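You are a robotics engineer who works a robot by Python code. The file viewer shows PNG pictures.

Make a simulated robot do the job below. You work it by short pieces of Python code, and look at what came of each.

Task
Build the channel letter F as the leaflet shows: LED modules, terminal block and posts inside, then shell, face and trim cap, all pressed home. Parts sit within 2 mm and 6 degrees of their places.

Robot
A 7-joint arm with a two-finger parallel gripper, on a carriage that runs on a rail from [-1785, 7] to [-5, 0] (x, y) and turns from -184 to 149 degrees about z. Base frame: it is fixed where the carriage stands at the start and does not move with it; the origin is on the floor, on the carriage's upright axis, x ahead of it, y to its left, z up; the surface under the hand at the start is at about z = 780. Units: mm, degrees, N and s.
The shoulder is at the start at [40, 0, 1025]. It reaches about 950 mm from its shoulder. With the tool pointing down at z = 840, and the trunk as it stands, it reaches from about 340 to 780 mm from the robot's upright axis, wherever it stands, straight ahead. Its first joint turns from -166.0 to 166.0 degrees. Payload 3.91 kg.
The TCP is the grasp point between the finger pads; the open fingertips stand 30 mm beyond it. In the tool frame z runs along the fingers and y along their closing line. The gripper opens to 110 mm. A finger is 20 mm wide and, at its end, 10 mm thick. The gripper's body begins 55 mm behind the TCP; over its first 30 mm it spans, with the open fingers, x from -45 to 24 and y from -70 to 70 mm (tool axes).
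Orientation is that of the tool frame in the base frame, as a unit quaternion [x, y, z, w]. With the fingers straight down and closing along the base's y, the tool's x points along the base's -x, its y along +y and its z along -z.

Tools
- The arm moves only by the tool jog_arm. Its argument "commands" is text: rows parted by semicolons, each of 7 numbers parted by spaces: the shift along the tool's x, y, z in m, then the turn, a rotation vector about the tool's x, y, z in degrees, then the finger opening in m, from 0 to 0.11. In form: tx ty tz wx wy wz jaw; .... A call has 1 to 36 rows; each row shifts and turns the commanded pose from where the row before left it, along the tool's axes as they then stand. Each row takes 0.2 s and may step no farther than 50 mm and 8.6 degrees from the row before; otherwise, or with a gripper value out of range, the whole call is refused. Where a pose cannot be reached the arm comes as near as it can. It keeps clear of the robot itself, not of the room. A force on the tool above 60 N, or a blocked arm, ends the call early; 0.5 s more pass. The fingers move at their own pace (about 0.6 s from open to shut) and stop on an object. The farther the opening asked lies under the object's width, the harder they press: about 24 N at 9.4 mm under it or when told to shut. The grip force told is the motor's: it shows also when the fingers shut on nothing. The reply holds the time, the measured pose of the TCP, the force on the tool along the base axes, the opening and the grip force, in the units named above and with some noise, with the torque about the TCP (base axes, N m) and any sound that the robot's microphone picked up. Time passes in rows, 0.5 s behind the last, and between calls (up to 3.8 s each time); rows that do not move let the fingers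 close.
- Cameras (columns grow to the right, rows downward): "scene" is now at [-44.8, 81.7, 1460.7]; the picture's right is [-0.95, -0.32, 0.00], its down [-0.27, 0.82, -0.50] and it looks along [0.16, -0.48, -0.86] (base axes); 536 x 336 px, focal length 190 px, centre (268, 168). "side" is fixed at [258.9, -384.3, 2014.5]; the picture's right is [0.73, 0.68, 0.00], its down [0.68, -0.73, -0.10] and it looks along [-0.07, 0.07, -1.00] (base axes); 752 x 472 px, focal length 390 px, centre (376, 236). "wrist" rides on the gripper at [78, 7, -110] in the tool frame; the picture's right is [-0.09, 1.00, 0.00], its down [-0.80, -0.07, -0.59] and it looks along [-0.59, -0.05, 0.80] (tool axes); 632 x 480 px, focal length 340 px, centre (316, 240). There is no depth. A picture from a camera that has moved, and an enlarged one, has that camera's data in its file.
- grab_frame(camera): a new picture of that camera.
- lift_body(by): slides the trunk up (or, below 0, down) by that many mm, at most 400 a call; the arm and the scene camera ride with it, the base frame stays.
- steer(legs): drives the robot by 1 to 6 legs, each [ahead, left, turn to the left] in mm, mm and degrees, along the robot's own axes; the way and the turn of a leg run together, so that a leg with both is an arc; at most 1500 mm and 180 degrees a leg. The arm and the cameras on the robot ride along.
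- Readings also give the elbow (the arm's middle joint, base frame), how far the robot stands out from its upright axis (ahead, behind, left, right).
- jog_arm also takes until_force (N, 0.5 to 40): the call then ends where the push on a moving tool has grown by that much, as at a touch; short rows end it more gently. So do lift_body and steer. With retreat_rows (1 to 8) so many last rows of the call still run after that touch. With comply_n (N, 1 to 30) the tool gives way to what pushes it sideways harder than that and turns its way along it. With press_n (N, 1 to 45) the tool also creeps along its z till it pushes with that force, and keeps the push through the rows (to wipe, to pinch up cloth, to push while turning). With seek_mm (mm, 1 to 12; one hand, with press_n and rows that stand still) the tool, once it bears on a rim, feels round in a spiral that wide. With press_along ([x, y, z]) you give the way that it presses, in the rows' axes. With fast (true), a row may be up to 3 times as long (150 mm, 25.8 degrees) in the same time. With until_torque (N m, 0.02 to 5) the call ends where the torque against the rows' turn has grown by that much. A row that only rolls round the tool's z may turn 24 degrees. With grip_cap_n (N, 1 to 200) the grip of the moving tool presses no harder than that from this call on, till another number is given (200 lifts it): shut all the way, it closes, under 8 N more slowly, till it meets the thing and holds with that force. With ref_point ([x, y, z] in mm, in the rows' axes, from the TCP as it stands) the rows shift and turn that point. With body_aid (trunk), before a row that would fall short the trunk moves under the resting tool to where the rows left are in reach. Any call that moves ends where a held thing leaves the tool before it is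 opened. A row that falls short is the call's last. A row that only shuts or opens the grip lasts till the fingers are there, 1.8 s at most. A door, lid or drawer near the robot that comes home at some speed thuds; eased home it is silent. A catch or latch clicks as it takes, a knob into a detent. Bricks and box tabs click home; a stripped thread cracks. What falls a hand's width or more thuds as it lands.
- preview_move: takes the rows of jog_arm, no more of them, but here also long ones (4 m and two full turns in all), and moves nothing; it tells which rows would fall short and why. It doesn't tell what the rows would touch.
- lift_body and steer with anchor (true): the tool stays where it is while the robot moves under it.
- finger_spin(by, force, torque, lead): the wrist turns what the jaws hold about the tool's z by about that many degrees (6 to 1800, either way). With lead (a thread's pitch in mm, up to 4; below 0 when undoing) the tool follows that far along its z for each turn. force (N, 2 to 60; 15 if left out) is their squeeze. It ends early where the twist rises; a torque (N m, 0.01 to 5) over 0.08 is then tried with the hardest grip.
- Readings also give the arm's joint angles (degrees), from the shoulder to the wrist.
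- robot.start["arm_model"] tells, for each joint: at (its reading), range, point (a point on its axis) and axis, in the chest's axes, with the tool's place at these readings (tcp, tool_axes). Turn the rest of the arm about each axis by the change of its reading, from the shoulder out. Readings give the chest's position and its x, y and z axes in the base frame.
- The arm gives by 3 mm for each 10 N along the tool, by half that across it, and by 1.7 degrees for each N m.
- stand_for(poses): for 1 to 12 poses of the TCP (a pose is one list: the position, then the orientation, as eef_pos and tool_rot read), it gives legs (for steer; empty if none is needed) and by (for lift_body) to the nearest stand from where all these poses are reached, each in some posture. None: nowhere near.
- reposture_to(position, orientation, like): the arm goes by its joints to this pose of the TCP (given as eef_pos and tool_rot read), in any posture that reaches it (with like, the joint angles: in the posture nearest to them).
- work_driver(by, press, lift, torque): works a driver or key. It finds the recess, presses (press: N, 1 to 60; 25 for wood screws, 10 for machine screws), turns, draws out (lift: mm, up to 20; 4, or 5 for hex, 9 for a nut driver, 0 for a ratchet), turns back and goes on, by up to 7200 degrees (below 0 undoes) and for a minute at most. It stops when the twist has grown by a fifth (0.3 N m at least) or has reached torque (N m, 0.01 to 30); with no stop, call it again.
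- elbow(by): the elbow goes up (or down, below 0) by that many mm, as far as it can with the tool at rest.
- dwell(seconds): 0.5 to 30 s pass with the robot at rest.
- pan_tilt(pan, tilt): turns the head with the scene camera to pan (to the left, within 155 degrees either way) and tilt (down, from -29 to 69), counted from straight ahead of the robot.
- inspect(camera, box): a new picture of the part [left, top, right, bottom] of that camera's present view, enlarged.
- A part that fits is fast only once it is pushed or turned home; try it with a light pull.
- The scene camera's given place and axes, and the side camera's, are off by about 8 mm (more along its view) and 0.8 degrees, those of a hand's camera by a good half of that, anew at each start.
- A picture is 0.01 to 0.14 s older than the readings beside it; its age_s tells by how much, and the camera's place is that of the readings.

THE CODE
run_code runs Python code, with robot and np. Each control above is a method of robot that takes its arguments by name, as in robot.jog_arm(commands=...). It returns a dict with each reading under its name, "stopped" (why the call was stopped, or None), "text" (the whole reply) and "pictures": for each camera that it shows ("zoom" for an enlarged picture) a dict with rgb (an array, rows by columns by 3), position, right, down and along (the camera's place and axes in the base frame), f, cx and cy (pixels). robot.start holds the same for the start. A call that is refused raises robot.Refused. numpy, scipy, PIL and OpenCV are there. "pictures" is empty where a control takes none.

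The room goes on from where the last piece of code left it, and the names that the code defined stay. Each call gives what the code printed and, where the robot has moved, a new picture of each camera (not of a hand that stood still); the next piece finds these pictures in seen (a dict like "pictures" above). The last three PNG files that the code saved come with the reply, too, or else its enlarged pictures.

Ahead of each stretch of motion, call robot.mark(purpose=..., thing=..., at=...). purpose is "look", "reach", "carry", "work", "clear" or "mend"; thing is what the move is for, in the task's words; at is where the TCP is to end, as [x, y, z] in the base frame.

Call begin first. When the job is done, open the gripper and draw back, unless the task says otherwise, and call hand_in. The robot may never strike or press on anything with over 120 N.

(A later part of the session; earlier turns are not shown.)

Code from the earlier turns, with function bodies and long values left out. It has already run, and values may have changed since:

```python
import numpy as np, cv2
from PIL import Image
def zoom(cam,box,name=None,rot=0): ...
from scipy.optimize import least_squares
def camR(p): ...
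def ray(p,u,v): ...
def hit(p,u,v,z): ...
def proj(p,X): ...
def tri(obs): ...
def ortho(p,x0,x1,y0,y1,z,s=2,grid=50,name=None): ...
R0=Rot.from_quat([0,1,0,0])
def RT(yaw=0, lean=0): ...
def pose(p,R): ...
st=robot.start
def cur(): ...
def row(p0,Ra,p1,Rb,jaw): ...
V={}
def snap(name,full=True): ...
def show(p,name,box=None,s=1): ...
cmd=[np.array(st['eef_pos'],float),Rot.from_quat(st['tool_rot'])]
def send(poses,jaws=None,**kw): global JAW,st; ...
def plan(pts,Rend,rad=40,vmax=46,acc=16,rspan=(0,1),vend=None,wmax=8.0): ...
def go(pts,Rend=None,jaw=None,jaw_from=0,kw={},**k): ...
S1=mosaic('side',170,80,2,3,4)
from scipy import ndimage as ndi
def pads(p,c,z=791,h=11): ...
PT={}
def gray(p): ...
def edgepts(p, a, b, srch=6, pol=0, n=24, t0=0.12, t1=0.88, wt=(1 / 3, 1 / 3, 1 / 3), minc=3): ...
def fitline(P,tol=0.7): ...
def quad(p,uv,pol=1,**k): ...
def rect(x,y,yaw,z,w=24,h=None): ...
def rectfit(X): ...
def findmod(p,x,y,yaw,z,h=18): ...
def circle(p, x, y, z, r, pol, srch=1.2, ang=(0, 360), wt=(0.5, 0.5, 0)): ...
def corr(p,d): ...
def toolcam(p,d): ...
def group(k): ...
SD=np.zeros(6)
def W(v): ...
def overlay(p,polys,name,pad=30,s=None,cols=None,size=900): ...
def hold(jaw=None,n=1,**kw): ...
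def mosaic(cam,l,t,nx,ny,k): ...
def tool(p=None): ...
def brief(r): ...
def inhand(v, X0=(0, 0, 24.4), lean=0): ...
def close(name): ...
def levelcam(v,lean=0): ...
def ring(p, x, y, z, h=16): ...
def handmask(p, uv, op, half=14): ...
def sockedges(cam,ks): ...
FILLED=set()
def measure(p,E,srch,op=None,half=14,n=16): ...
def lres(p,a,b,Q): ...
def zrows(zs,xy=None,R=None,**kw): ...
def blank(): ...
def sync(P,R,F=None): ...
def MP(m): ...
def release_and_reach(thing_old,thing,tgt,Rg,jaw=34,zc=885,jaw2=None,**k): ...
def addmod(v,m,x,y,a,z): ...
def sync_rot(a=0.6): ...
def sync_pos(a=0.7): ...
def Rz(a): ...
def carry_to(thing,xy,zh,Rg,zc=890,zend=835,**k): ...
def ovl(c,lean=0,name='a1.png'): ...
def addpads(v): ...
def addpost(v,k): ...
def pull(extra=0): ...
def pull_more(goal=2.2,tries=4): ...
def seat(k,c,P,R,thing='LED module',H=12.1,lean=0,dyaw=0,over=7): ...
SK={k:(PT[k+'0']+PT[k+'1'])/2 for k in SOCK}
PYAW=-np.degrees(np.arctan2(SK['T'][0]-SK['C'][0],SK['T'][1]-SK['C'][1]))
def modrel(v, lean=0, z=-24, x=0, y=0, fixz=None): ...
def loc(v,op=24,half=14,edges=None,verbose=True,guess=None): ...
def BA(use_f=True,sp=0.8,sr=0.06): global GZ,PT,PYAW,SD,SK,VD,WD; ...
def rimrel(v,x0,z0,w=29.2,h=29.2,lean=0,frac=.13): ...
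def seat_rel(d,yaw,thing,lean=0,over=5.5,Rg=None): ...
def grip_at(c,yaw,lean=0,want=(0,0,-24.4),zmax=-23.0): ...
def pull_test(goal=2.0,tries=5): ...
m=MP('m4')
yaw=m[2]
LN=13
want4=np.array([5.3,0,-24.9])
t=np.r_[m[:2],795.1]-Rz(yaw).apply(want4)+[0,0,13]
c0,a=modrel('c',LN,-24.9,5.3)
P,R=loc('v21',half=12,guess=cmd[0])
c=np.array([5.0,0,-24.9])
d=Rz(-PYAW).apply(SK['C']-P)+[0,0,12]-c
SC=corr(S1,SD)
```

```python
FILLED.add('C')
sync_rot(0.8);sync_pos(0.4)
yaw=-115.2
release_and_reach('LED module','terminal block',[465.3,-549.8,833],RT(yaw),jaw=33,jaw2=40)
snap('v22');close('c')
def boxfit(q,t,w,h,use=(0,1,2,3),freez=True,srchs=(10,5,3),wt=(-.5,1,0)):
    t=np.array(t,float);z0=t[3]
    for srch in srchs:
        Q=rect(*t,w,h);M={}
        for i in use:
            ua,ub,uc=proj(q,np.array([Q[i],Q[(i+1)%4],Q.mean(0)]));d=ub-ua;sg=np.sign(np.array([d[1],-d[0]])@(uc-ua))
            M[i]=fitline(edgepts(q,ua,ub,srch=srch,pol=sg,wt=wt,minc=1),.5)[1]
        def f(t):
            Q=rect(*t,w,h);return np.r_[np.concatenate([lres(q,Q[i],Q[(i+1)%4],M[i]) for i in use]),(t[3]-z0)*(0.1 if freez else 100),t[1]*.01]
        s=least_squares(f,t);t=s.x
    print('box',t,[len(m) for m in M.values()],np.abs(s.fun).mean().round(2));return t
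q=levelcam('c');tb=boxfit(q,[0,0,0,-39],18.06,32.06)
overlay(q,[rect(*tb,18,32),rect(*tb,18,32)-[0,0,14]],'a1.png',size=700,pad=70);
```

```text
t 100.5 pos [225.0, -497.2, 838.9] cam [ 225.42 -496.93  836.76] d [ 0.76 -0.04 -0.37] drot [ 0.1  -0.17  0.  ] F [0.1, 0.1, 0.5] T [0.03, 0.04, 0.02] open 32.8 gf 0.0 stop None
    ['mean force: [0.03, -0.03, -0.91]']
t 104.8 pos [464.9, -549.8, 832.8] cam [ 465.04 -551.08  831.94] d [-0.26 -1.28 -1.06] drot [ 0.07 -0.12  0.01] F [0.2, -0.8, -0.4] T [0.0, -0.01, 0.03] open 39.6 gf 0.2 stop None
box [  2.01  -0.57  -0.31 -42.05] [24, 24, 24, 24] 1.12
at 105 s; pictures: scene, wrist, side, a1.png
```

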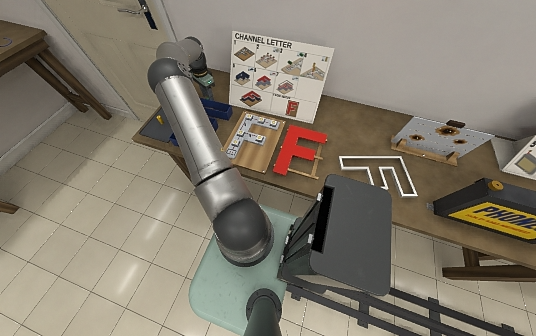

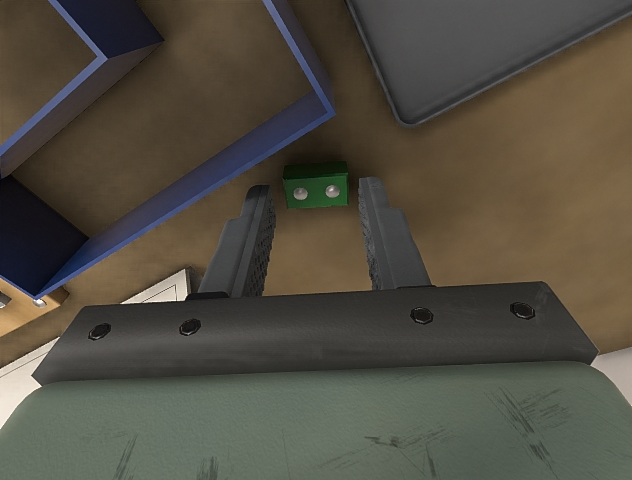

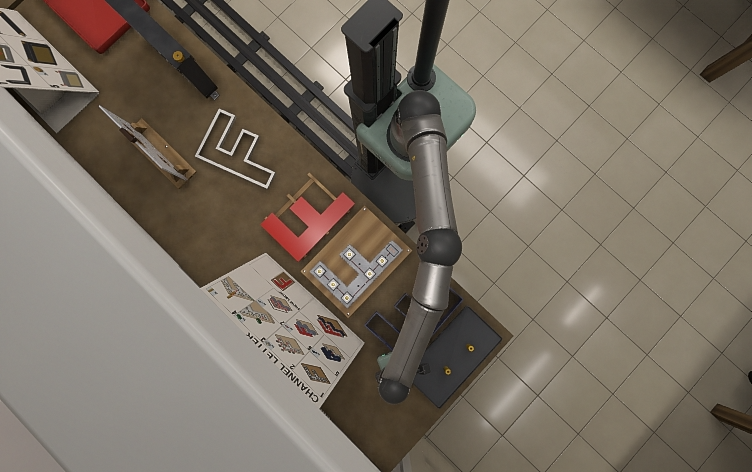

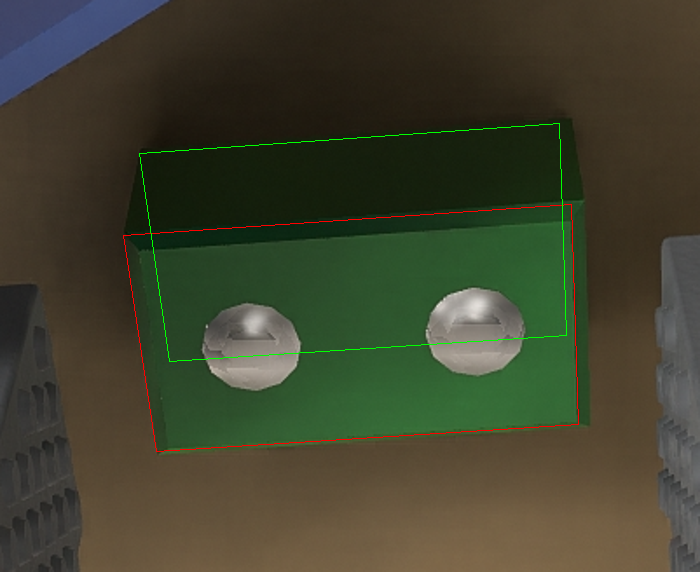

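```python
tb=boxfit(q,[0,0,-.3,-38],18.06,32.06,wt=(-1.3,1,0),srchs=(6,3))
tb2=boxfit(q,tb+[0,0,0,1],16,30,wt=(0,1,0),srchs=(3,2),use=(2,3),freez=False)
overlay(q,[rect(*tb,18,32),rect(*tb,18,32)-[0,0,14]],'a1.png',size=600,pad=50)
p=W('v12')
for a_,b_,Q,k in measure(p,sockedges(p['position'],'TF'),14):
    print(k,(a_+b_)/2-SK[k],np.mean([hit(p,*u,a_[2]) for u in Q],0)-SK[k])
```

```text
box [  0.04   0.13  -0.22 -38.3 ] [24, 24, 24, 22] 0.13
box [  0.04   0.14  -0.33 -37.3 ] [24, 24] 0.1
T [ -0.06 -10.6   -0.15] [ -1.56 -11.59  -0.15]
T [18.6  -0.1   3.35] [18.71 -0.04  3.35]
T [ 0.06 10.6   3.35] [-0.45 11.69  3.35]
T [-18.6    0.1   -0.15] [-18.6    0.13  -0.15]
F [ -0.08 -14.6   -0.15] [ -0.84 -14.63  -0.15]
F [-14.6    0.08  -0.15] [-14.59   0.14  -0.15]
at 105 s; pictures: a1.png
```

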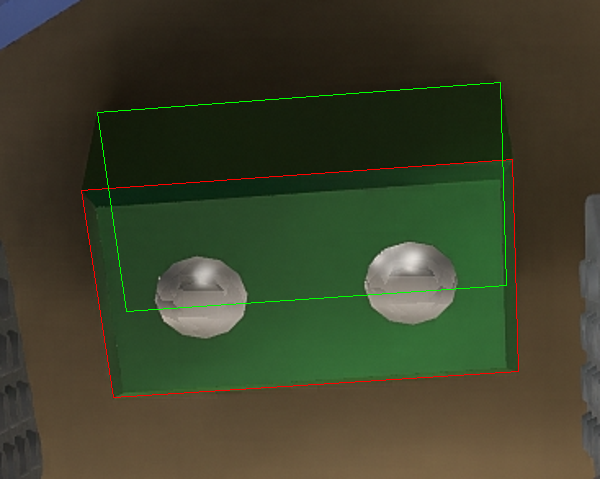

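```python
def sockedges(cam,ks):
    E=[]
    for k in ks:
        w,h=(29.2,29.2) if k!='T' else (37.2,23.2);z=SK[k][2]-.15;Q=rect(*SK[k][:2],PYAW,z,w,h)
        for i in range(4):
            a,b=Q[i],Q[(i+1)%4];n=(a+b)/2-Q.mean(0);vis=(cam-a)@n>0
            if vis: E.append((a,b,Q.mean(0),-1,k))
            elif k not in FILLED: E.append((a+[0,0,3.65],b+[0,0,3.65],Q.mean(0),-1,k))
    return E
print(robot.preview_move(commands=row(cmd[0],cmd[1],[230.6,-294.9,830],RT(-90),40))['text'])
sync_rot();sync_pos();p=cmd[0].copy();d=Rz(yaw).apply([tb[0],tb[1],tb[3]+22.5]);Rg=RT(yaw+tb[2])
send([(p+d*[1,1,.45],Rg),(p+d*[1,1,.85],Rg),(p+d,Rg)])
close('c');tb0=boxfit(levelcam('c'),[0,0,0,-22.5],18.06,32.06,wt=(-1.3,1,0),srchs=(12,6,3))
hold(0);assert 28<st['opening']<34
carry_to('terminal block',SK['T'],849,RT(PYAW-90),zc=892,zend=837)
snap('v23');P,R=loc('v23',op=32,half=10,guess=cmd[0]);close('c');q=levelcam('c')
sr=rimrel('c',0,-49.5,23.2,37.2);print('from loc',Rz(90-PYAW).apply(SK['T']-P))
tb=boxfit(q,[tb0[0],0,0,tb0[3]],18.06,32.06,wt=(-1.3,1,0),srchs=(6,3),use=(1,3),freez=False)
overlay(q,[rect(*tb,18,32),rect(*tb,18,32)-[0,0,14]],'a1.png',size=600,pad=70);
```

```text
every row is in reach
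t 105.7 pos [464.6, -550.0, 817.5] cam [ 464.99 -550.43  817.2 ] d [-0.18 -0.09  0.45] drot [-0.1  -0.18  0.26] F [-0.5, -0.7, -0.3] T [0.0, 0.02, 0.01] open 39.6 gf 0.1 stop None
box [ -0.1   -0.02  -0.29 -23.62] [24, 24, 24, 23] 0.17
t 106.3 pos [464.6, -550.0, 817.4] cam [ 465.4  -550.77  817.52] d [ 0.23 -0.43  0.76] drot [-0.05 -0.2  -0.1 ] F [0.1, 0.6, 0.1] T [0.02, 0.02, -0.03] open 30.9 gf 23.9 stop None
    ['mean force: [0.14, 0.35, 0.11]']
t 109.4 pos [228.1, -293.2, 849.1] cam [ 229.05 -295.    849.16] d [-1.53 -0.14  0.16] drot [ 0.03  0.   -0.01] F [-1.2, -0.1, -0.3] T [0.0, 0.01, -0.02] open 30.9 gf 24.1 stop None
loc [ 229.06 -293.21  849.37] minus cmd [-1.52  1.65  0.37] drot [ 0.03  0.   -0.02] edges FT pads 0 med res 0.07 inl 1.00 d [-0.15 -1.31 -1.22  0.   -0.    0.  ]
c socket rel [  1.57   1.38 -49.94   0.04] [24, 24, 24] 0.05
from loc [  1.64   1.53 -50.02]
Traceback (most recent call last):
  File "code58", line 19, in <module>
    tb=boxfit(q,[tb0[0],0,0,tb0[3]],18.06,32.06,wt=(-1.3,1,0),srchs=(6,3),use=(1,3),freez=False)
  File "code56", line 13, in boxfit
    M[i]=fitline(edgepts(q,ua,ub,srch=srch,pol=sg,wt=wt,minc=1),.5)[1]
         ~~~~~~~^^^^^^^^^^^^^^^^^^^^^^^^^^^^^^^^^^^^^^^^^^^^^^^^^^^
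  File "code11", line 28, in fitline
    Q=P[best];c=Q.mean(0);nn=np.linalg.svd(Q-c)[2][1];return np.r_[nn,-nn@c],Q
                             ~~~~~~~~~~~~~~~~~~~~~^^^
IndexError: index 1 is out of bounds for axis 0 with size 1
at 109 s; pictures: scene, wrist, side, 751_zoom.png, 752_zoom.png, 753_zoom.png
```

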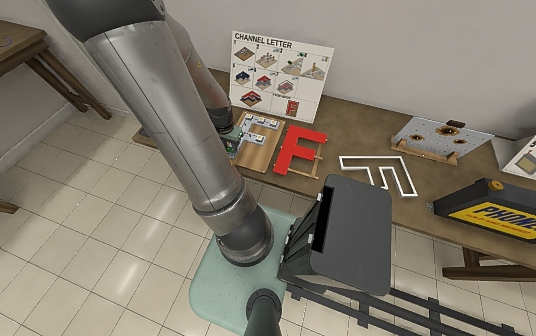

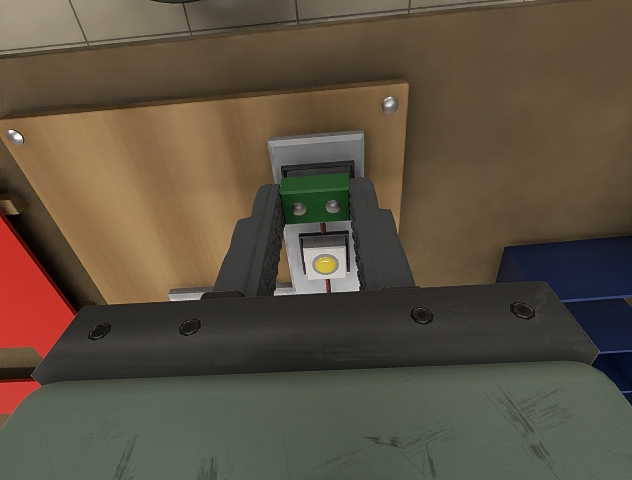

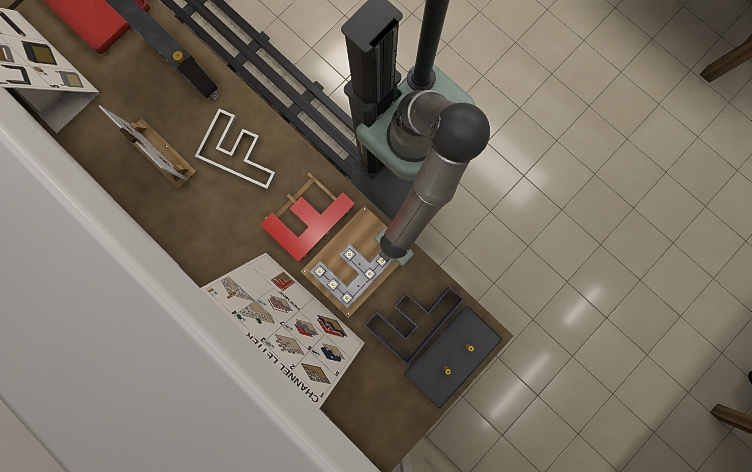

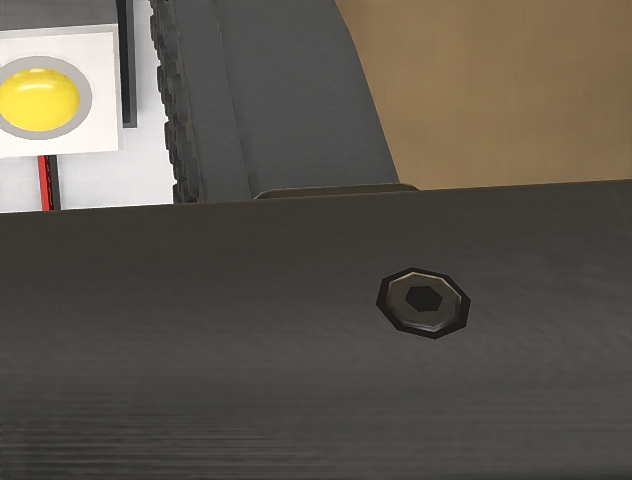

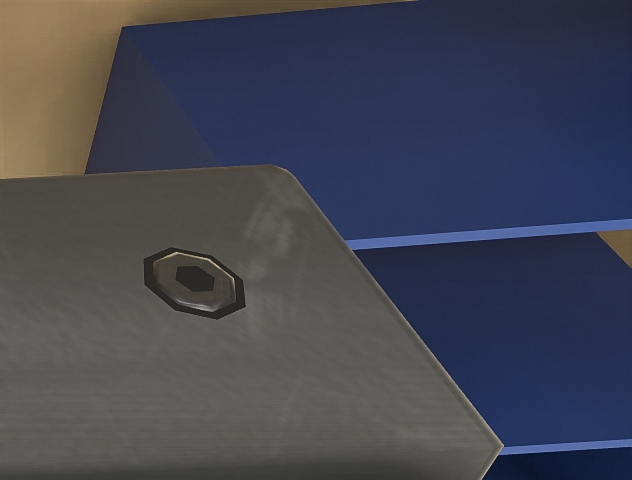

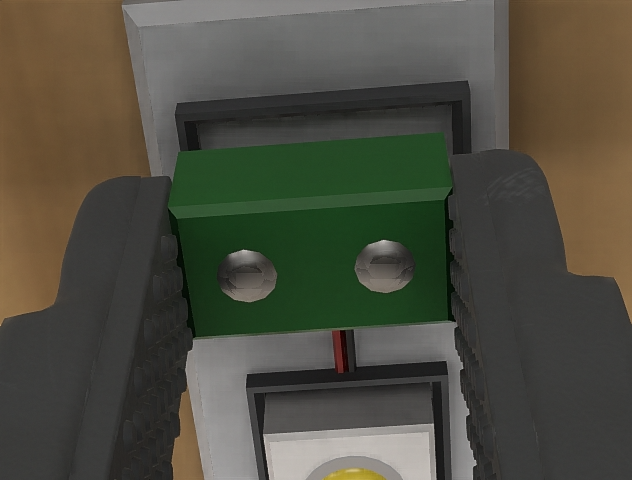

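```python
zb=tb0[3]-14;E=np.array([hit(q,179,152,zb),hit(q,443,133,zb)]);print(E, hit(q,320,330,tb0[3]))
c=np.array([E[:,0].mean()+9,E[:,1].mean(),tb0[3]+1]);print(c);assert np.abs(c[:2]).max()<1.2
sync(P,R)
ok=seat_rel(sr[:3]+[0,0,16]-c,PYAW-90,'terminal block',Rg=RT(PYAW-90),over=5.5);close('c');rimrel('c',0,-38.6,23.2,37.2,frac=.1);show(V['c'],'a1.png')
```

```text
[[ -9.04 -16.02 -37.62]
 [ -8.93  15.93 -37.62]] [  8.86  -0.29 -23.62]
[  0.01  -0.05 -22.62]
t 111.1 pos [230.8, -295.5, 838.4] cam [ 229.95 -296.58  836.59] d [-0.52 -1.81  4.04] drot [ 0.09  0.12 -0.06] F [-6.0, 2.3, 16.6] T [0.05, 0.12, 0.01] open 30.9 gf 24.2 stop None
    ['mean force: [-6.35, 2.17, 16.66]', 'heard: snap']
t 111.8 pos [230.7, -295.5, 838.4] cam [ 229.9  -296.57  836.58] d [-0.57 -1.79 -0.14] drot [ 0.1   0.11 -0.05] F [-3.6, 2.2, 3.4] T [-0.01, 0.01, 0.0] open 30.9 gf 24.5 stop None
    ['mean force: [-4.28, 1.4, 3.93]']
t 112.5 pos [230.8, -295.5, 838.4] cam [ 229.94 -296.62  836.52] d [-0.53 -1.84 -1.8 ] drot [ 0.07  0.14 -0.05] F [-6.5, 0.6, 0.1] T [-0.03, 0.01, 0.0] open 30.9 gf 24.0 stop None
    ['mean force: [-6.12, 0.61, 0.5]']
t 113.2 pos [230.7, -295.5, 838.4] cam [ 229.98 -296.56  836.58] d [-0.5  -1.79 -2.41] drot [ 0.1   0.12 -0.05] F [-3.9, 1.0, -2.5] T [-0.03, 0.03, 0.03] open 30.9 gf 24.0 stop None
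    ['mean force: [-3.74, 1.2, -2.48]']
holds True
c socket rel [  1.38  -0.03 -38.32  -0.05] [24, 24, 24] 0.06
at 113 s; pictures: scene, wrist, side, a1.png
```

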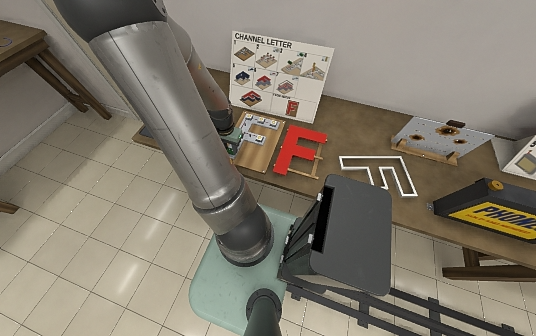

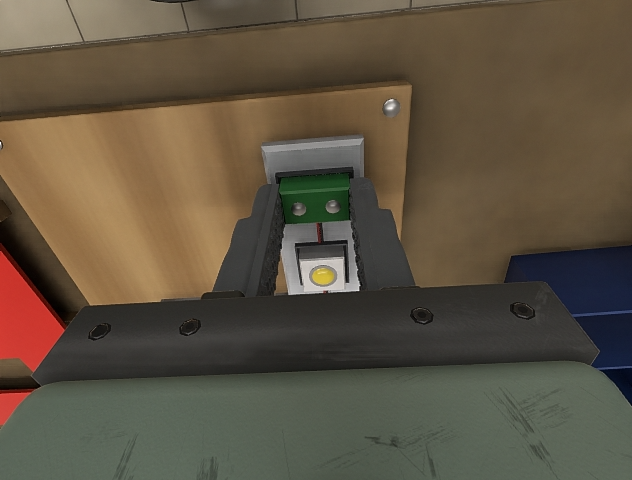

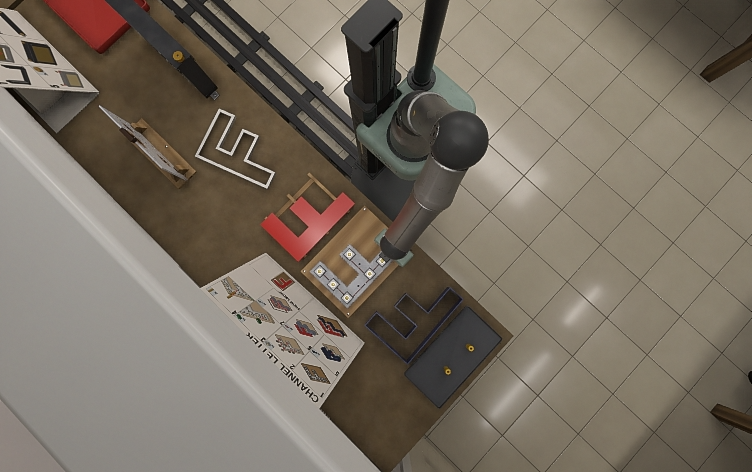

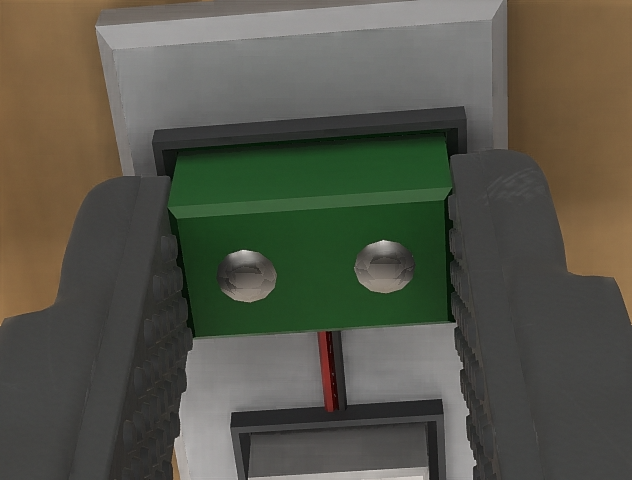

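```python
FILLED_=set(FILLED);FILLED.add('T')
PIN={'a':(SK['D']+SK['E'])/2,'b':(SK['C']+SK['E'])/2}
def circ(c,r,dz=0,n=40): 
    A=np.linspace(0,2*np.pi,n);return np.stack([c[0]+r*np.cos(A),c[1]+r*np.sin(A),np.full(n,c[2]+dz)],1)
def sheet(ims,name,cols=3):
    w=max(i.size[0] for i in ims);h=max(i.size[1] for i in ims);S=Image.new('RGB',(w*cols,h*((len(ims)+cols-1)//cols)))
    for n,i in enumerate(ims): S.paste(i,((n%cols)*w,(n//cols)*h))
    S.save(name)
sheet([overlay(W(v),[circ(PIN[k],3),circ(PIN[k],3,12),circ(PIN[k],1.5,14)],None,size=360,pad=15) for v,k in(('v12','a'),('v21','a'),('v5','a'),('v12','b'),('v19','b'),('v21','b'))],'a1.png')
print(PIN,PT['p1'],PT['p2'])
sync_rot(0.8);sync_pos(0.4)
yaw=-60
release_and_reach('terminal block','post',[PT['p1'][0],PT['p1'][1],858],RT(yaw),jaw=40,jaw2=30,zc=888)
snap('v24');close('c')
def postrel(v,z,x=0):
    q=levelcam(v);s=5;h=14;im=ortho(q,x-h,x+h,-h,h,z,s=s).astype(float)
    yel=ndi.gaussian_filter(im[...,0]-im[...,2],1);yy,xx=np.mgrid[-40:41,-40:41];rr=np.hypot(xx,yy)/s
    K=((rr>3.6)&(rr<7.2))/((rr>3.6)&(rr<7.2)).sum()-(rr<3)/(rr<3).sum();Rr=cv2.filter2D(yel,-1,K.astype(float));j,i=np.unravel_index(Rr.argmax(),Rr.shape)
    c1,r1,n1=circle(q,x-h+(i+.5)/s,h-(j+.5)/s,z,3.3,1,wt=(.6,.4,-.5));c2,r2,n2=circle(q,c1[0],c1[1],z,7.5,-1,srch=.6,wt=(.6,.4,-.5));o=q['position']
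    c=o+(c2-o)*RP/r2;print('post',c1,round(r1,3),n1,c2,round(r2,3),n2,'->',c);return c,c1
RP=np.mean([circle(W(v),*PT[k],7.5,-1,wt=(.6,.4,-.5))[1] for v,k in(('v13','p1'),('v13','p2'),('v3','p1'),('v3','p2'))]);print(RP)
c,_=postrel('c',-36.6);overlay(levelcam('c'),[circ(c,7.5),circ(c,7.5,-38)],'a2.png',size=600,pad=60);
```

```text
{'a': array([ 186.52, -395.65,  799.34]), 'b': array([ 229.76, -446.4 ,  799.34])} [ 602.49 -348.65  821.44] [ 597.99 -445.71  821.44]
t 114.2 pos [230.7, -295.5, 838.5] cam [ 229.84 -296.63  836.61] d [-0.58 -1.35 -1.78] drot [-0.   -0.11 -0.02] F [-0.4, -0.1, 0.2] T [-0.03, -0.01, -0.02] open 40.1 gf 0.1 stop None
    ['mean force: [-0.32, -0.11, 0.37]']
t 117.3 pos [604.8, -347.8, 860.8] cam [ 604.86 -349.66  859.71] d [ 2.37 -1.01  1.71] drot [-0.17 -0.33  0.06] F [-0.1, 0.0, 0.4] T [-0.03, 0.0, 0.01] open 29.7 gf 0.1 stop None
7.513607803204714
post [ -2.56  -2.3  -36.6 ] 3.267 60 [ -2.61  -2.3  -36.6 ] 7.396 46 -> [ -1.37  -2.46 -38.98]
at 117 s; pictures: scene, wrist, side, a1.png, a2.png
```

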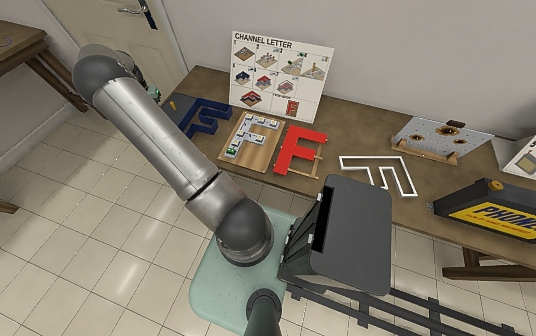

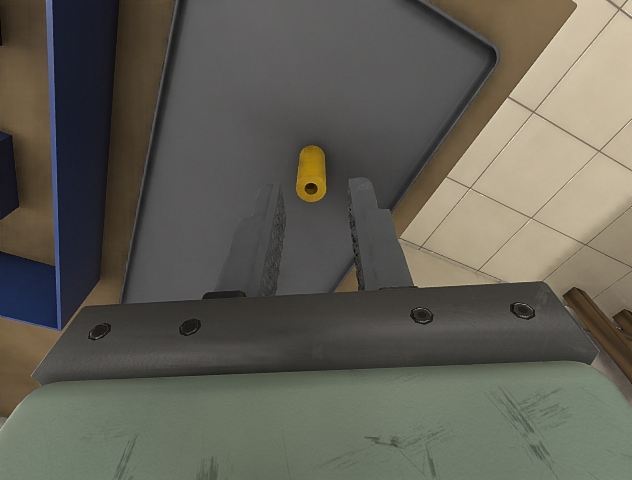

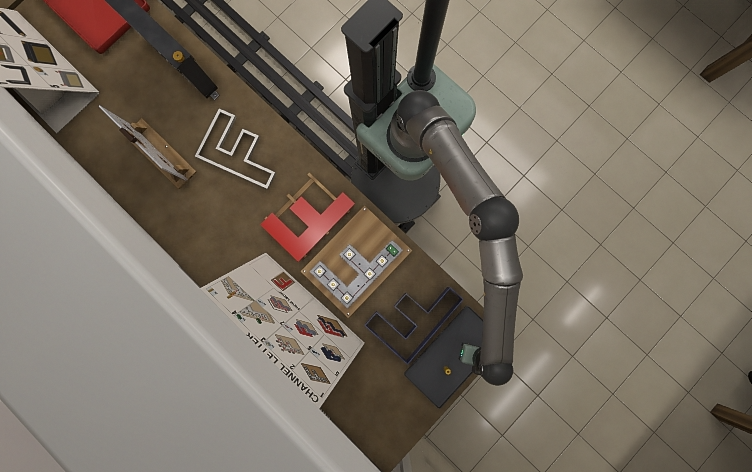

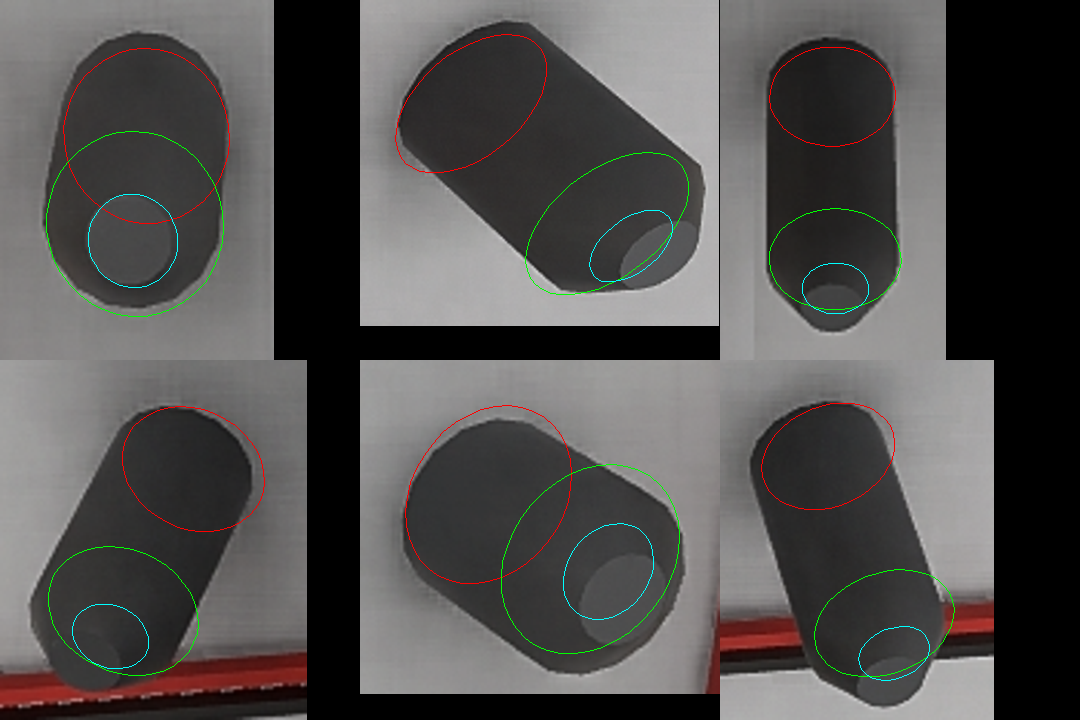

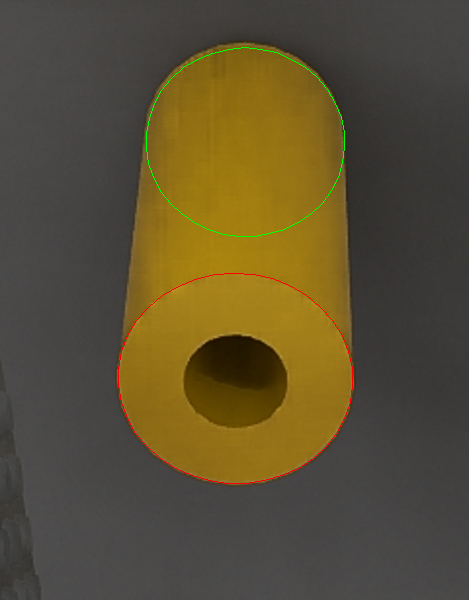

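```python
PIN['a']=PIN['a']+[-.5,0,0];PIN['b']=PIN['b']+[0,-.5,0]
sync_rot(.8);sync_pos();p=cmd[0].copy();d=Rz(yaw).apply(c-[0,0,-11]);Rg=RT(yaw)
send([(p+d*[.8,.8,.2],Rg),(p+d*[1,1,.55],Rg),(p+d*[1,1,.87],Rg),(p+d,Rg)],[30,24,24,24])
close('c');c1,_=postrel('c',-11);assert np.abs(c1[:2]).max()<2
hold(0);assert 11<st['opening']<17
close('c');postrel('c',c1[2])
carry_to('post',PIN['a'],871,RT(yaw),zc=900,zend=849)
snap('v25');P,R=loc('v25',op=15,half=9,guess=cmd[0]);close('c');c,ci=postrel('c',c1[2])
pin=R0.apply(R.inv().apply(PIN['a']-P));print(pin)
overlay(levelcam('c'),[circ(ci,7.5),circ(ci,7.5,-38.8),circ(pin,3),circ(pin,1.3,15.5)],'a1.png',size=700,pad=60);
```

```text
t 118.4 pos [601.4, -348.1, 832.1] cam [ 601.23 -349.58  832.29] d [-0.08 -0.83  0.68] drot [ 0.4  -0.13  0.03] F [0.1, 0.1, 0.2] T [-0.01, 0.02, 0.0] open 24.1 gf 0.1 stop None
post [-14.34  -6.54 -11.  ] 3.74 14 [-14.15  -6.33 -11.  ] 7.835 14 -> [-16.87  -5.74  -5.93]
Traceback (most recent call last):
  File "code61", line 5, in <module>
    close('c');c1,_=postrel('c',-11);assert np.abs(c1[:2]).max()<2
                                            ^^^^^^^^^^^^^^^^^^^^^^
AssertionError
at 118 s; pictures: scene, wrist, side, 790_zoom.png
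```

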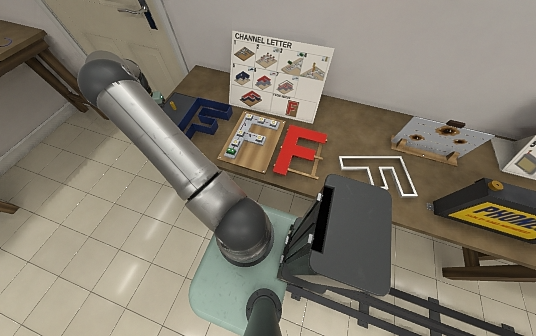

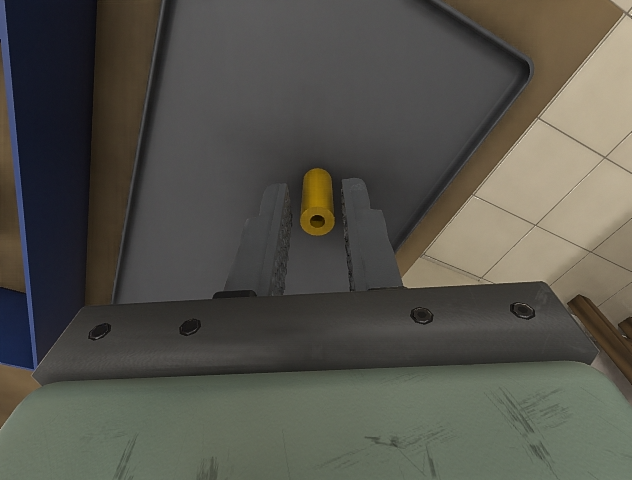

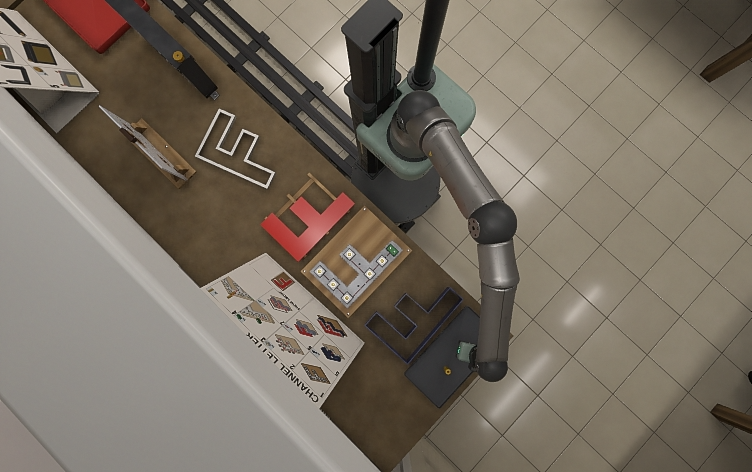

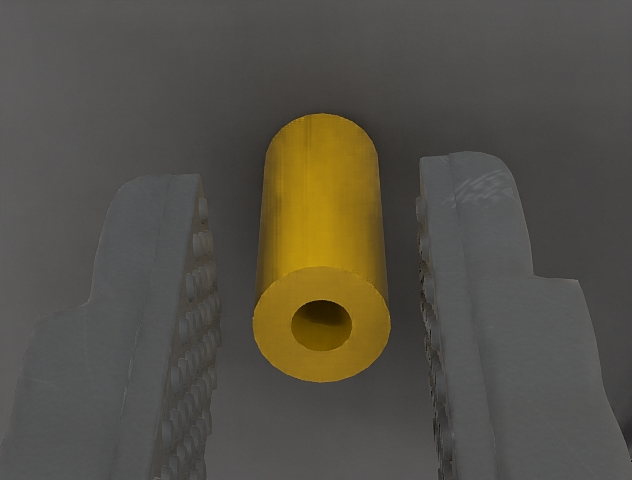

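```python
def postfit(v,z0,L=38.8,vertical=False):
    q=levelcam(v);im=cv2.resize(q['rgb'].astype(np.float32),None,fx=3,fy=3,interpolation=cv2.INTER_CUBIC)
    sat=ndi.gaussian_filter((im[...,0]-im[...,2])/(im[...,0]+10),2);m=sat>.55
    lab,n=ndi.label(ndi.binary_opening(m,iterations=3));u=(proj(q,[5.5,0,z0])*3).astype(int);m=lab==lab[u[1],u[0]]
    C=(cv2.convexHull(max(cv2.findContours(m.astype(np.uint8),cv2.RETR_EXTERNAL,cv2.CHAIN_APPROX_NONE)[0],key=len))[:,0]+.5)/3
    A=np.linspace(0,2*np.pi,72,endpoint=False);D=np.stack([np.cos(A),np.sin(A)]);sup=(C@D).max(0)
    def mod(t):
        top=np.array([t[0],t[1],t[2]]);bot=np.array([t[0],t[1],t[2]-t[3]]) if vertical else np.array([t[3],t[4],t[2]-L]);return top,bot
    def f(t):
        top,bot=mod(t);return np.r_[(proj(q,np.r_[circ(top,7.5),circ(bot,7.5)])@D).max(0)-sup+t[5],(t[2]-z0)*3,t[4]*1e-3]
    s=least_squares(f,[0,0,z0,L if vertical else 0,0,0],loss='soft_l1',f_scale=.5);top,bot=mod(s.x);print('post top',top,'bottom',bot,'bias %.2f res %.2f'%(s.x[5],np.abs(s.fun).mean()));return top,bot
top0,bot0=postfit('c',-11,vertical=True);LP=top0[2]-bot0[2];assert np.abs(top0[:2]).max()<2
hold(0);assert 11<st['opening']<17
close('cg');top1,bot1=postfit('cg',top0[2],LP)
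carry_to('post',PIN['a'],871,RT(yaw),zc=900,zend=849)
snap('v25');P,R=loc('v25',op=15,half=9,guess=cmd[0]);close('c')
pin=R0.apply(R.inv().apply(PIN['a']-P));print(pin)
overlay(levelcam('c'),[circ(top1,7.5),circ(bot1,7.5),circ(pin,3),circ(pin,1.3,15.5)],'a1.png',size=700,pad=60)
top,bot=postfit('c',top0[2],LP)
```

```text
post top [  0.17   0.63 -10.98] bottom [  0.17   0.63 -49.76] bias -1.02 res 0.39
t 119.0 pos [601.6, -348.5, 832.2] cam [ 601.53 -349.97  832.38] d [ 0.22 -1.22  0.78] drot [ 0.4  -0.13  0.03] F [-0.8, 0.7, 0.5] T [0.0, -0.01, 0.02] open 13.2 gf 24.0 stop None
    ['mean force: [-0.08, 0.22, -0.28]']
post top [  0.05  -0.04 -11.06] bottom [ -0.37  -0.06 -49.84] bias -2.35 res 0.54
t 122.3 pos [186.8, -395.3, 872.9] cam [ 186.97 -397.42  870.78] d [ 0.95 -1.77 -0.22] drot [0.09 0.   0.1 ] F [-0.5, -0.1, 0.6] T [0.04, 0.0, -0.02] open 13.1 gf 24.2 stop None
loc [ 186.21 -396.28  872.48] minus cmd [ 0.19 -0.62  1.48] drot [0.14 0.03 0.1 ] edges AABCDEEFFTT pads 0 med res 0.09 inl 1.00 d [-0.21  0.04 -2.17  0.06  0.    0.  ]
[ -0.46   0.08 -73.14]
post top [ -0.53  -0.11 -10.99] bottom [-10.52 -17.73 -49.77] bias 0.97 res 10.57
at 122 s; pictures: scene, wrist, side, a1.png
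```

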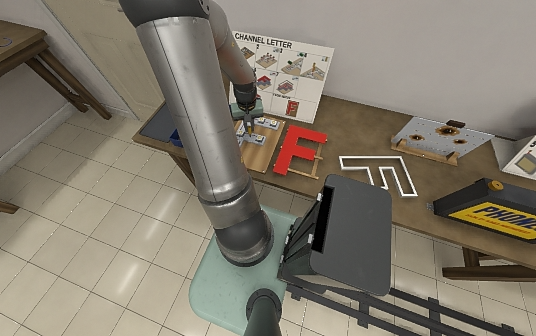

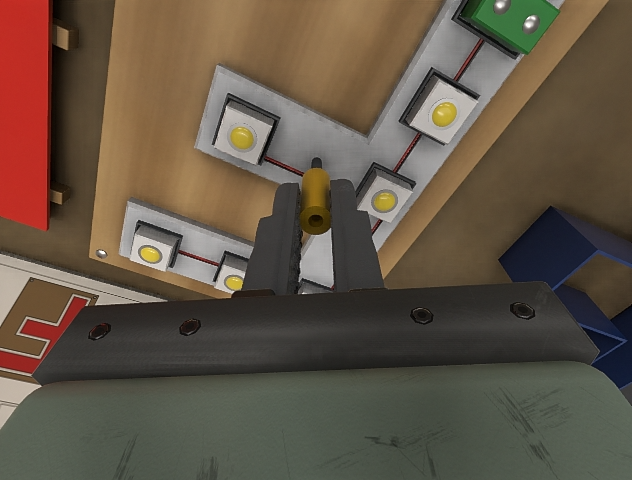

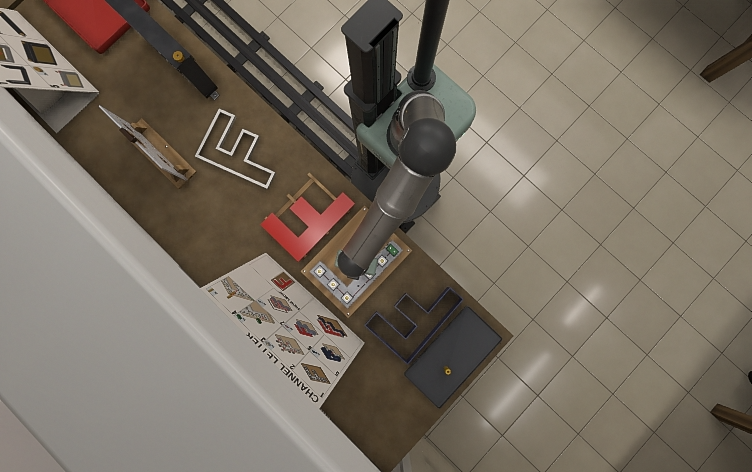

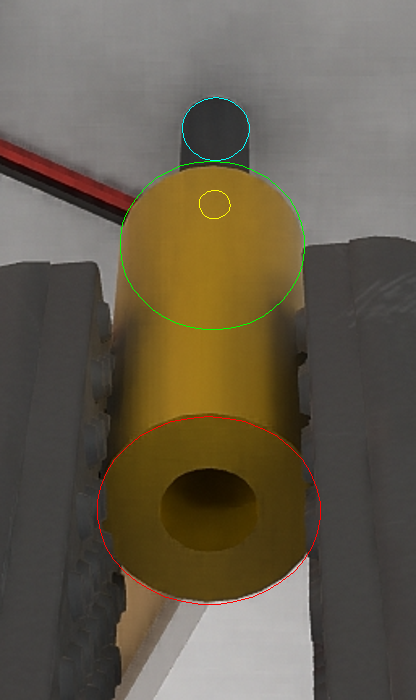

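```python
sync(P,R)
def seat_post(k,b,yaw):
    t=PIN[k]-Rz(yaw).apply(b);z=t[2];robot.mark(purpose='work',thing='post',at=[float(a) for a in t]);print(t)
    zrows([z+19,z+15.5,z+12,z+8,z+4,z+.5,z-2.5,z-5,z-5,z-5],t[:2],RT(yaw),until_force=22)
    snap('s');P,R=loc('s',op=15,half=9,guess=t);print('off',P-t)
    return 'snap' in st['text'] and not st['stopped'] and pull_test()
ok=seat_post('a',[0.1,-.05,-49.8],yaw);close('c');show(V['c'],'a1.png')
```

```text
[ 186.01 -395.54  849.14]
t 124.4 pos [185.0, -395.6, 849.0] cam [ 185.18 -396.48  848.82] d [-0.83 -0.94  4.68] drot [ 0.15 -0.01  0.18] F [-1.0, 1.5, 13.8] T [0.1, 0.02, 0.0] open 13.1 gf 24.0 stop None
    ['mean force: [-1.17, 1.72, 14.4]']
loc [ 185.77 -395.4   849.01] minus cmd [-0.24  0.14  4.87] drot [ 0.18 -0.03  0.09] edges AABDEEFFTT pads 0 med res 0.08 inl 1.00 d [ 1.04 -0.41 -0.58  0.03 -0.02  0.09]
off [-0.24  0.14 -0.13]
at 124 s; pictures: scene, wrist, side, a1.png
```

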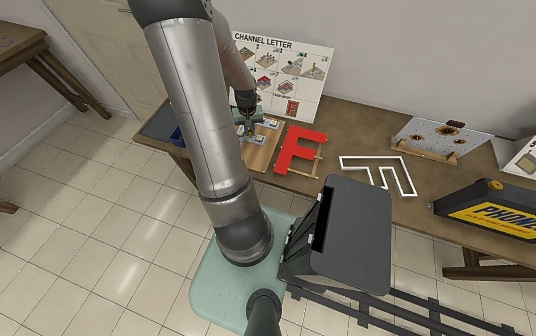

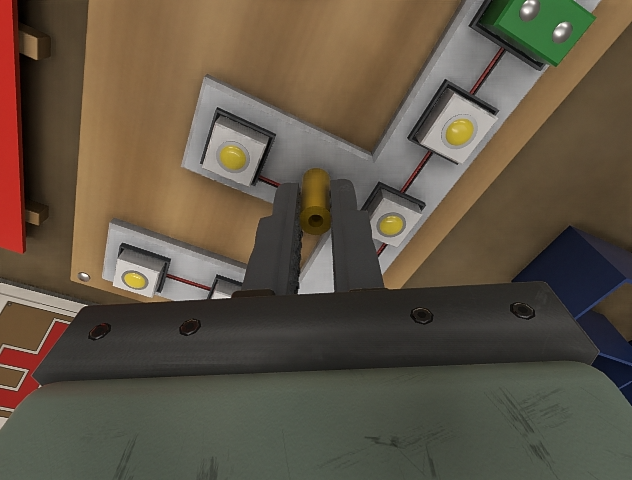

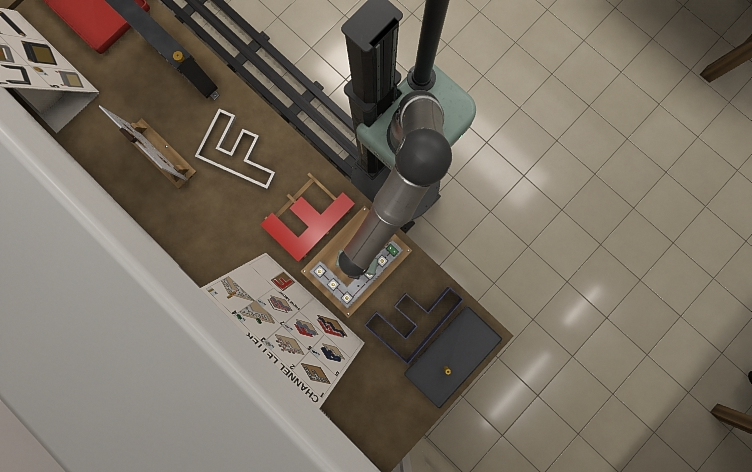

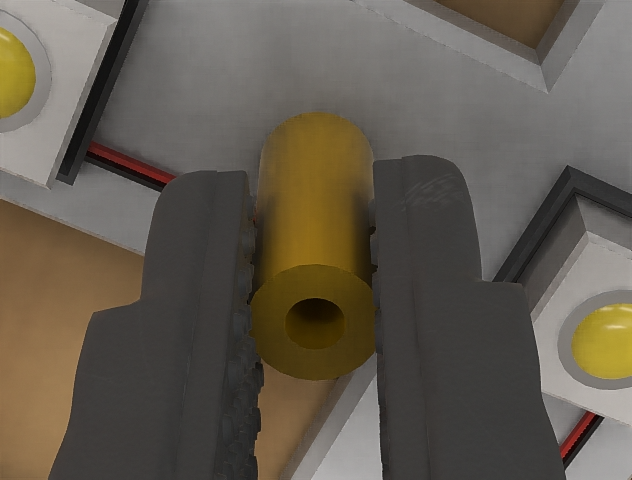

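```python
z=cmd[0][2]-3.2;zrows([z,z,z])
snap('s');P,R=loc('s',op=15,half=9,guess=[186,-395.5,849])
ok=pull_test(tries=4)
snap('s');P,R=loc('s',op=15,half=9,guess=[186,-395.5,849]);close('c');show(V['c'],'a1.png')
```

```text
t 125.1 pos [184.9, -395.6, 849.0] cam [ 185.18 -396.52  848.85] d [-0.84 -0.98  7.91] drot [ 0.12 -0.    0.18] F [-1.3, 3.3, 22.4] T [0.11, 0.04, -0.02] open 13.1 gf 24.2 stop None
    ['mean force: [-0.93, 2.66, 22.5]']
loc [ 185.74 -395.43  848.98] minus cmd [-0.27  0.1   8.04] drot [ 0.17 -0.03  0.1 ] edges AABDEEFFTT pads 0 med res 0.09 inl 1.00 d [ 1.01 -0.44 -0.55  0.03 -0.02  0.09]
t 125.8 pos [185.0, -395.6, 849.0] cam [ 185.21 -396.5   848.82] d [-0.81 -0.96  2.25] drot [0.13 0.03 0.18] F [0.7, 1.2, 8.0] T [0.07, 0.0, 0.0] open 13.1 gf 24.1 stop None
    ['mean force: [-0.41, 0.65, 7.77]']
t 126.5 pos [185.0, -395.6, 849.0] cam [ 185.17 -396.52  848.82] d [-0.84 -0.98  0.31] drot [0.12 0.05 0.18] F [0.5, 0.4, 2.6] T [0.01, 0.06, 0.07] open 13.1 gf 24.1 stop None
    ['mean force: [-0.33, 0.02, 2.42]']
t 127.2 pos [185.0, -395.6, 849.1] cam [ 185.24 -396.44  848.92] d [-0.77 -0.9  -0.78] drot [0.12 0.05 0.15] F [0.3, 0.1, -1.2] T [-0.01, 0.01, -0.01] open 13.1 gf 24.2 stop None
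    ['mean force: [-0.03, 0.4, -0.33]']
t 127.9 pos [185.5, -395.0, 849.7] cam [ 185.85 -396.85  848.41] d [-0.16 -1.31 -1.74] drot [0.29 0.07 0.1 ] F [0.1, -0.7, -0.5] T [0.04, 0.01, 0.02] open 13.1 gf 24.0 stop None
    ['mean force: [0.03, -0.14, -0.05]']
holds False
loc [ 185.77 -395.5   850.18] minus cmd [-0.24  0.04  0.03] drot [0.24 0.08 0.07] edges AABDEEFFTT pads 0 med res 0.11 inl 1.00 d [ 0.6  -0.06 -2.17 -0.04 -0.05  0.01]
at 128 s; pictures: scene, wrist, side, a1.png
```

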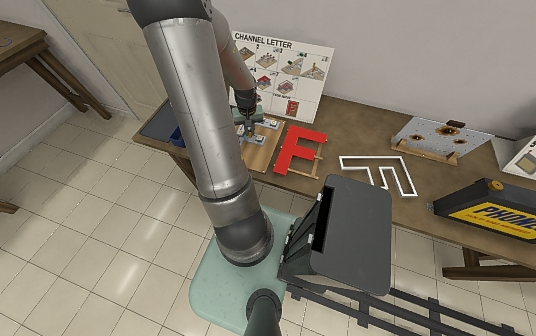

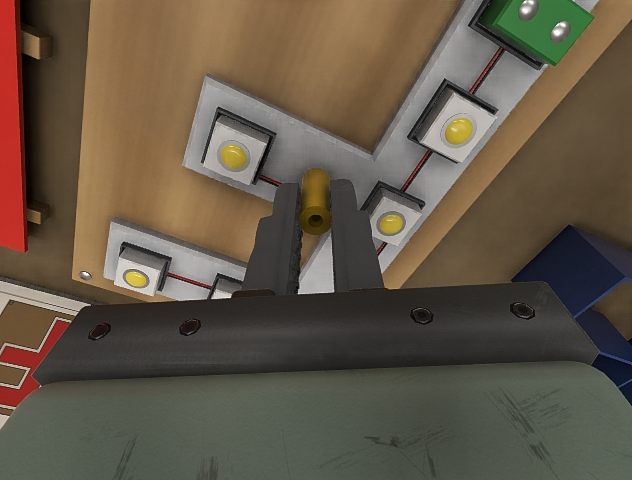

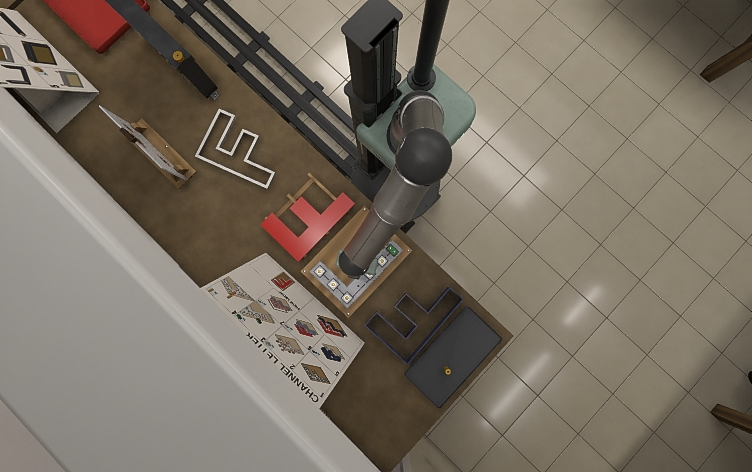

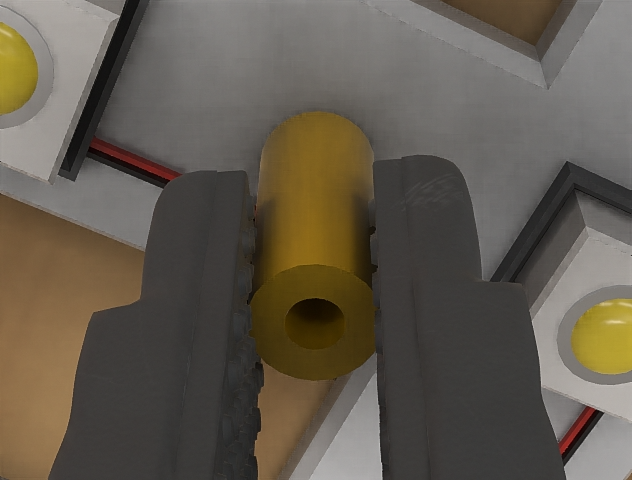

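```python
def arcpts(p,c,r,a0,a1,pol,srch=.9,wt=(.6,.4,-.7),n=30):
    A=np.radians(np.linspace(a0,a1,n));s=np.arange(-srch,srch,.02)
    X=np.stack([c[0]+(r+s)[None]*np.cos(A)[:,None],c[1]+(r+s)[None]*np.sin(A)[:,None],np.full((n,len(s)),c[2])],-1)
    uv=proj(p,X);u=(uv-.5).astype(np.float32);G=cv2.remap(gray(p),u[...,0],u[...,1],cv2.INTER_LINEAR)@np.array(wt)
    D=pol*ndi.gaussian_filter1d(G,5,axis=1,order=1,mode='nearest');return uv[np.arange(n),D.argmax(1)]
for v,k in(('v13','p1'),('v13','p2'),('v3','p1'),('v3','p2'),('v20','p2')):
    p=W(v);c_,r,n=circle(p,*PT[k],7.5,-1,srch=2,wt=(.6,.4,-.5));ci_,ri,ni=circle(p,*c_,3.3,1);a=np.degrees(np.arctan2(*(p['position']-c_)[1::-1]))
    U=arcpts(p,ci_-[0,0,38.5],7.5,a-60,a+60,-1,srch=1.5);Ut=arcpts(p,ci_,7.5,a+120,a+240,-1)
    rt=np.mean([np.linalg.norm(hit(p,*u,ci_[2])-ci_) for u in Ut])
    s=least_squares(lambda L:[np.linalg.norm((hit(p,*u,ci_[2]-L[0])-ci_)[:2])-rt for u in U],[38.5]);print(v,k,'r',round(r,3),round(rt,3),round(ri,3),'L',s.x)
for v in('cg','c'):
    q=levelcam(v);ci_,ri,ni=circle(q,0,0,-11,3.3,1);Ut=arcpts(q,ci_,7.5,-50,50,-1);rt=np.mean([np.linalg.norm(hit(q,*u,-11)-ci_) for u in Ut]);U=arcpts(q,ci_-[0,0,38.5],7.5,120,240,-1)
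    print(v,ci_,ri,rt,[(zb,round(np.mean([np.linalg.norm((hit(q,*u,zb)-hit(q,*proj(q,ci_),zb+38.8))[:2]) for u in U]),2)) for zb in(-48,-49,-50)])
# shell corners from v2 and the side camera
for u2,xy in(((300+1029/.65,408/.65),(496,-255)),((300+56/.65,285/.65),(502,-516))):
    print([hit(W('v2'),*u2,z).round(1) for z in(824,826,828,830)])
ortho(corr(S1,SD),315,515,-530,-240,826,s=3.5,grid=10,name='a1.png');
```

```text
v13 p1 r 7.516 7.501 3.319 L [38.6]
v13 p2 r 7.512 7.504 3.324 L [38.61]
v3 p1 r 7.523 7.499 3.309 L [38.64]
v3 p2 r 7.507 7.503 3.318 L [38.65]
v20 p2 r 7.52 7.517 3.331 L [38.54]
cg [ -0.23   0.03 -11.  ] 3.2905148952204906 7.489333333333328 [(-48, np.float64(6.98)), (-49, np.float64(7.15)), (-50, np.float64(7.32))]
c [ -0.19   0.01 -11.  ] 3.3021607564761126 7.371333333333325 [(-48, np.float64(7.0)), (-49, np.float64(7.17)), (-50, np.float64(7.34))]
[array([ 488.2, -254.4,  824. ]), array([ 487.5, -255.5,  826. ]), array([ 486.8, -256.5,  828. ]), array([ 486.2, -257.6,  830. ])]
[array([ 496.9, -515.1,  824. ]), array([ 496.2, -513.9,  826. ]), array([ 495.4, -512.7,  828. ]), array([ 494.7, -511.5,  830. ])]
at 128 s; pictures: a1.png
```

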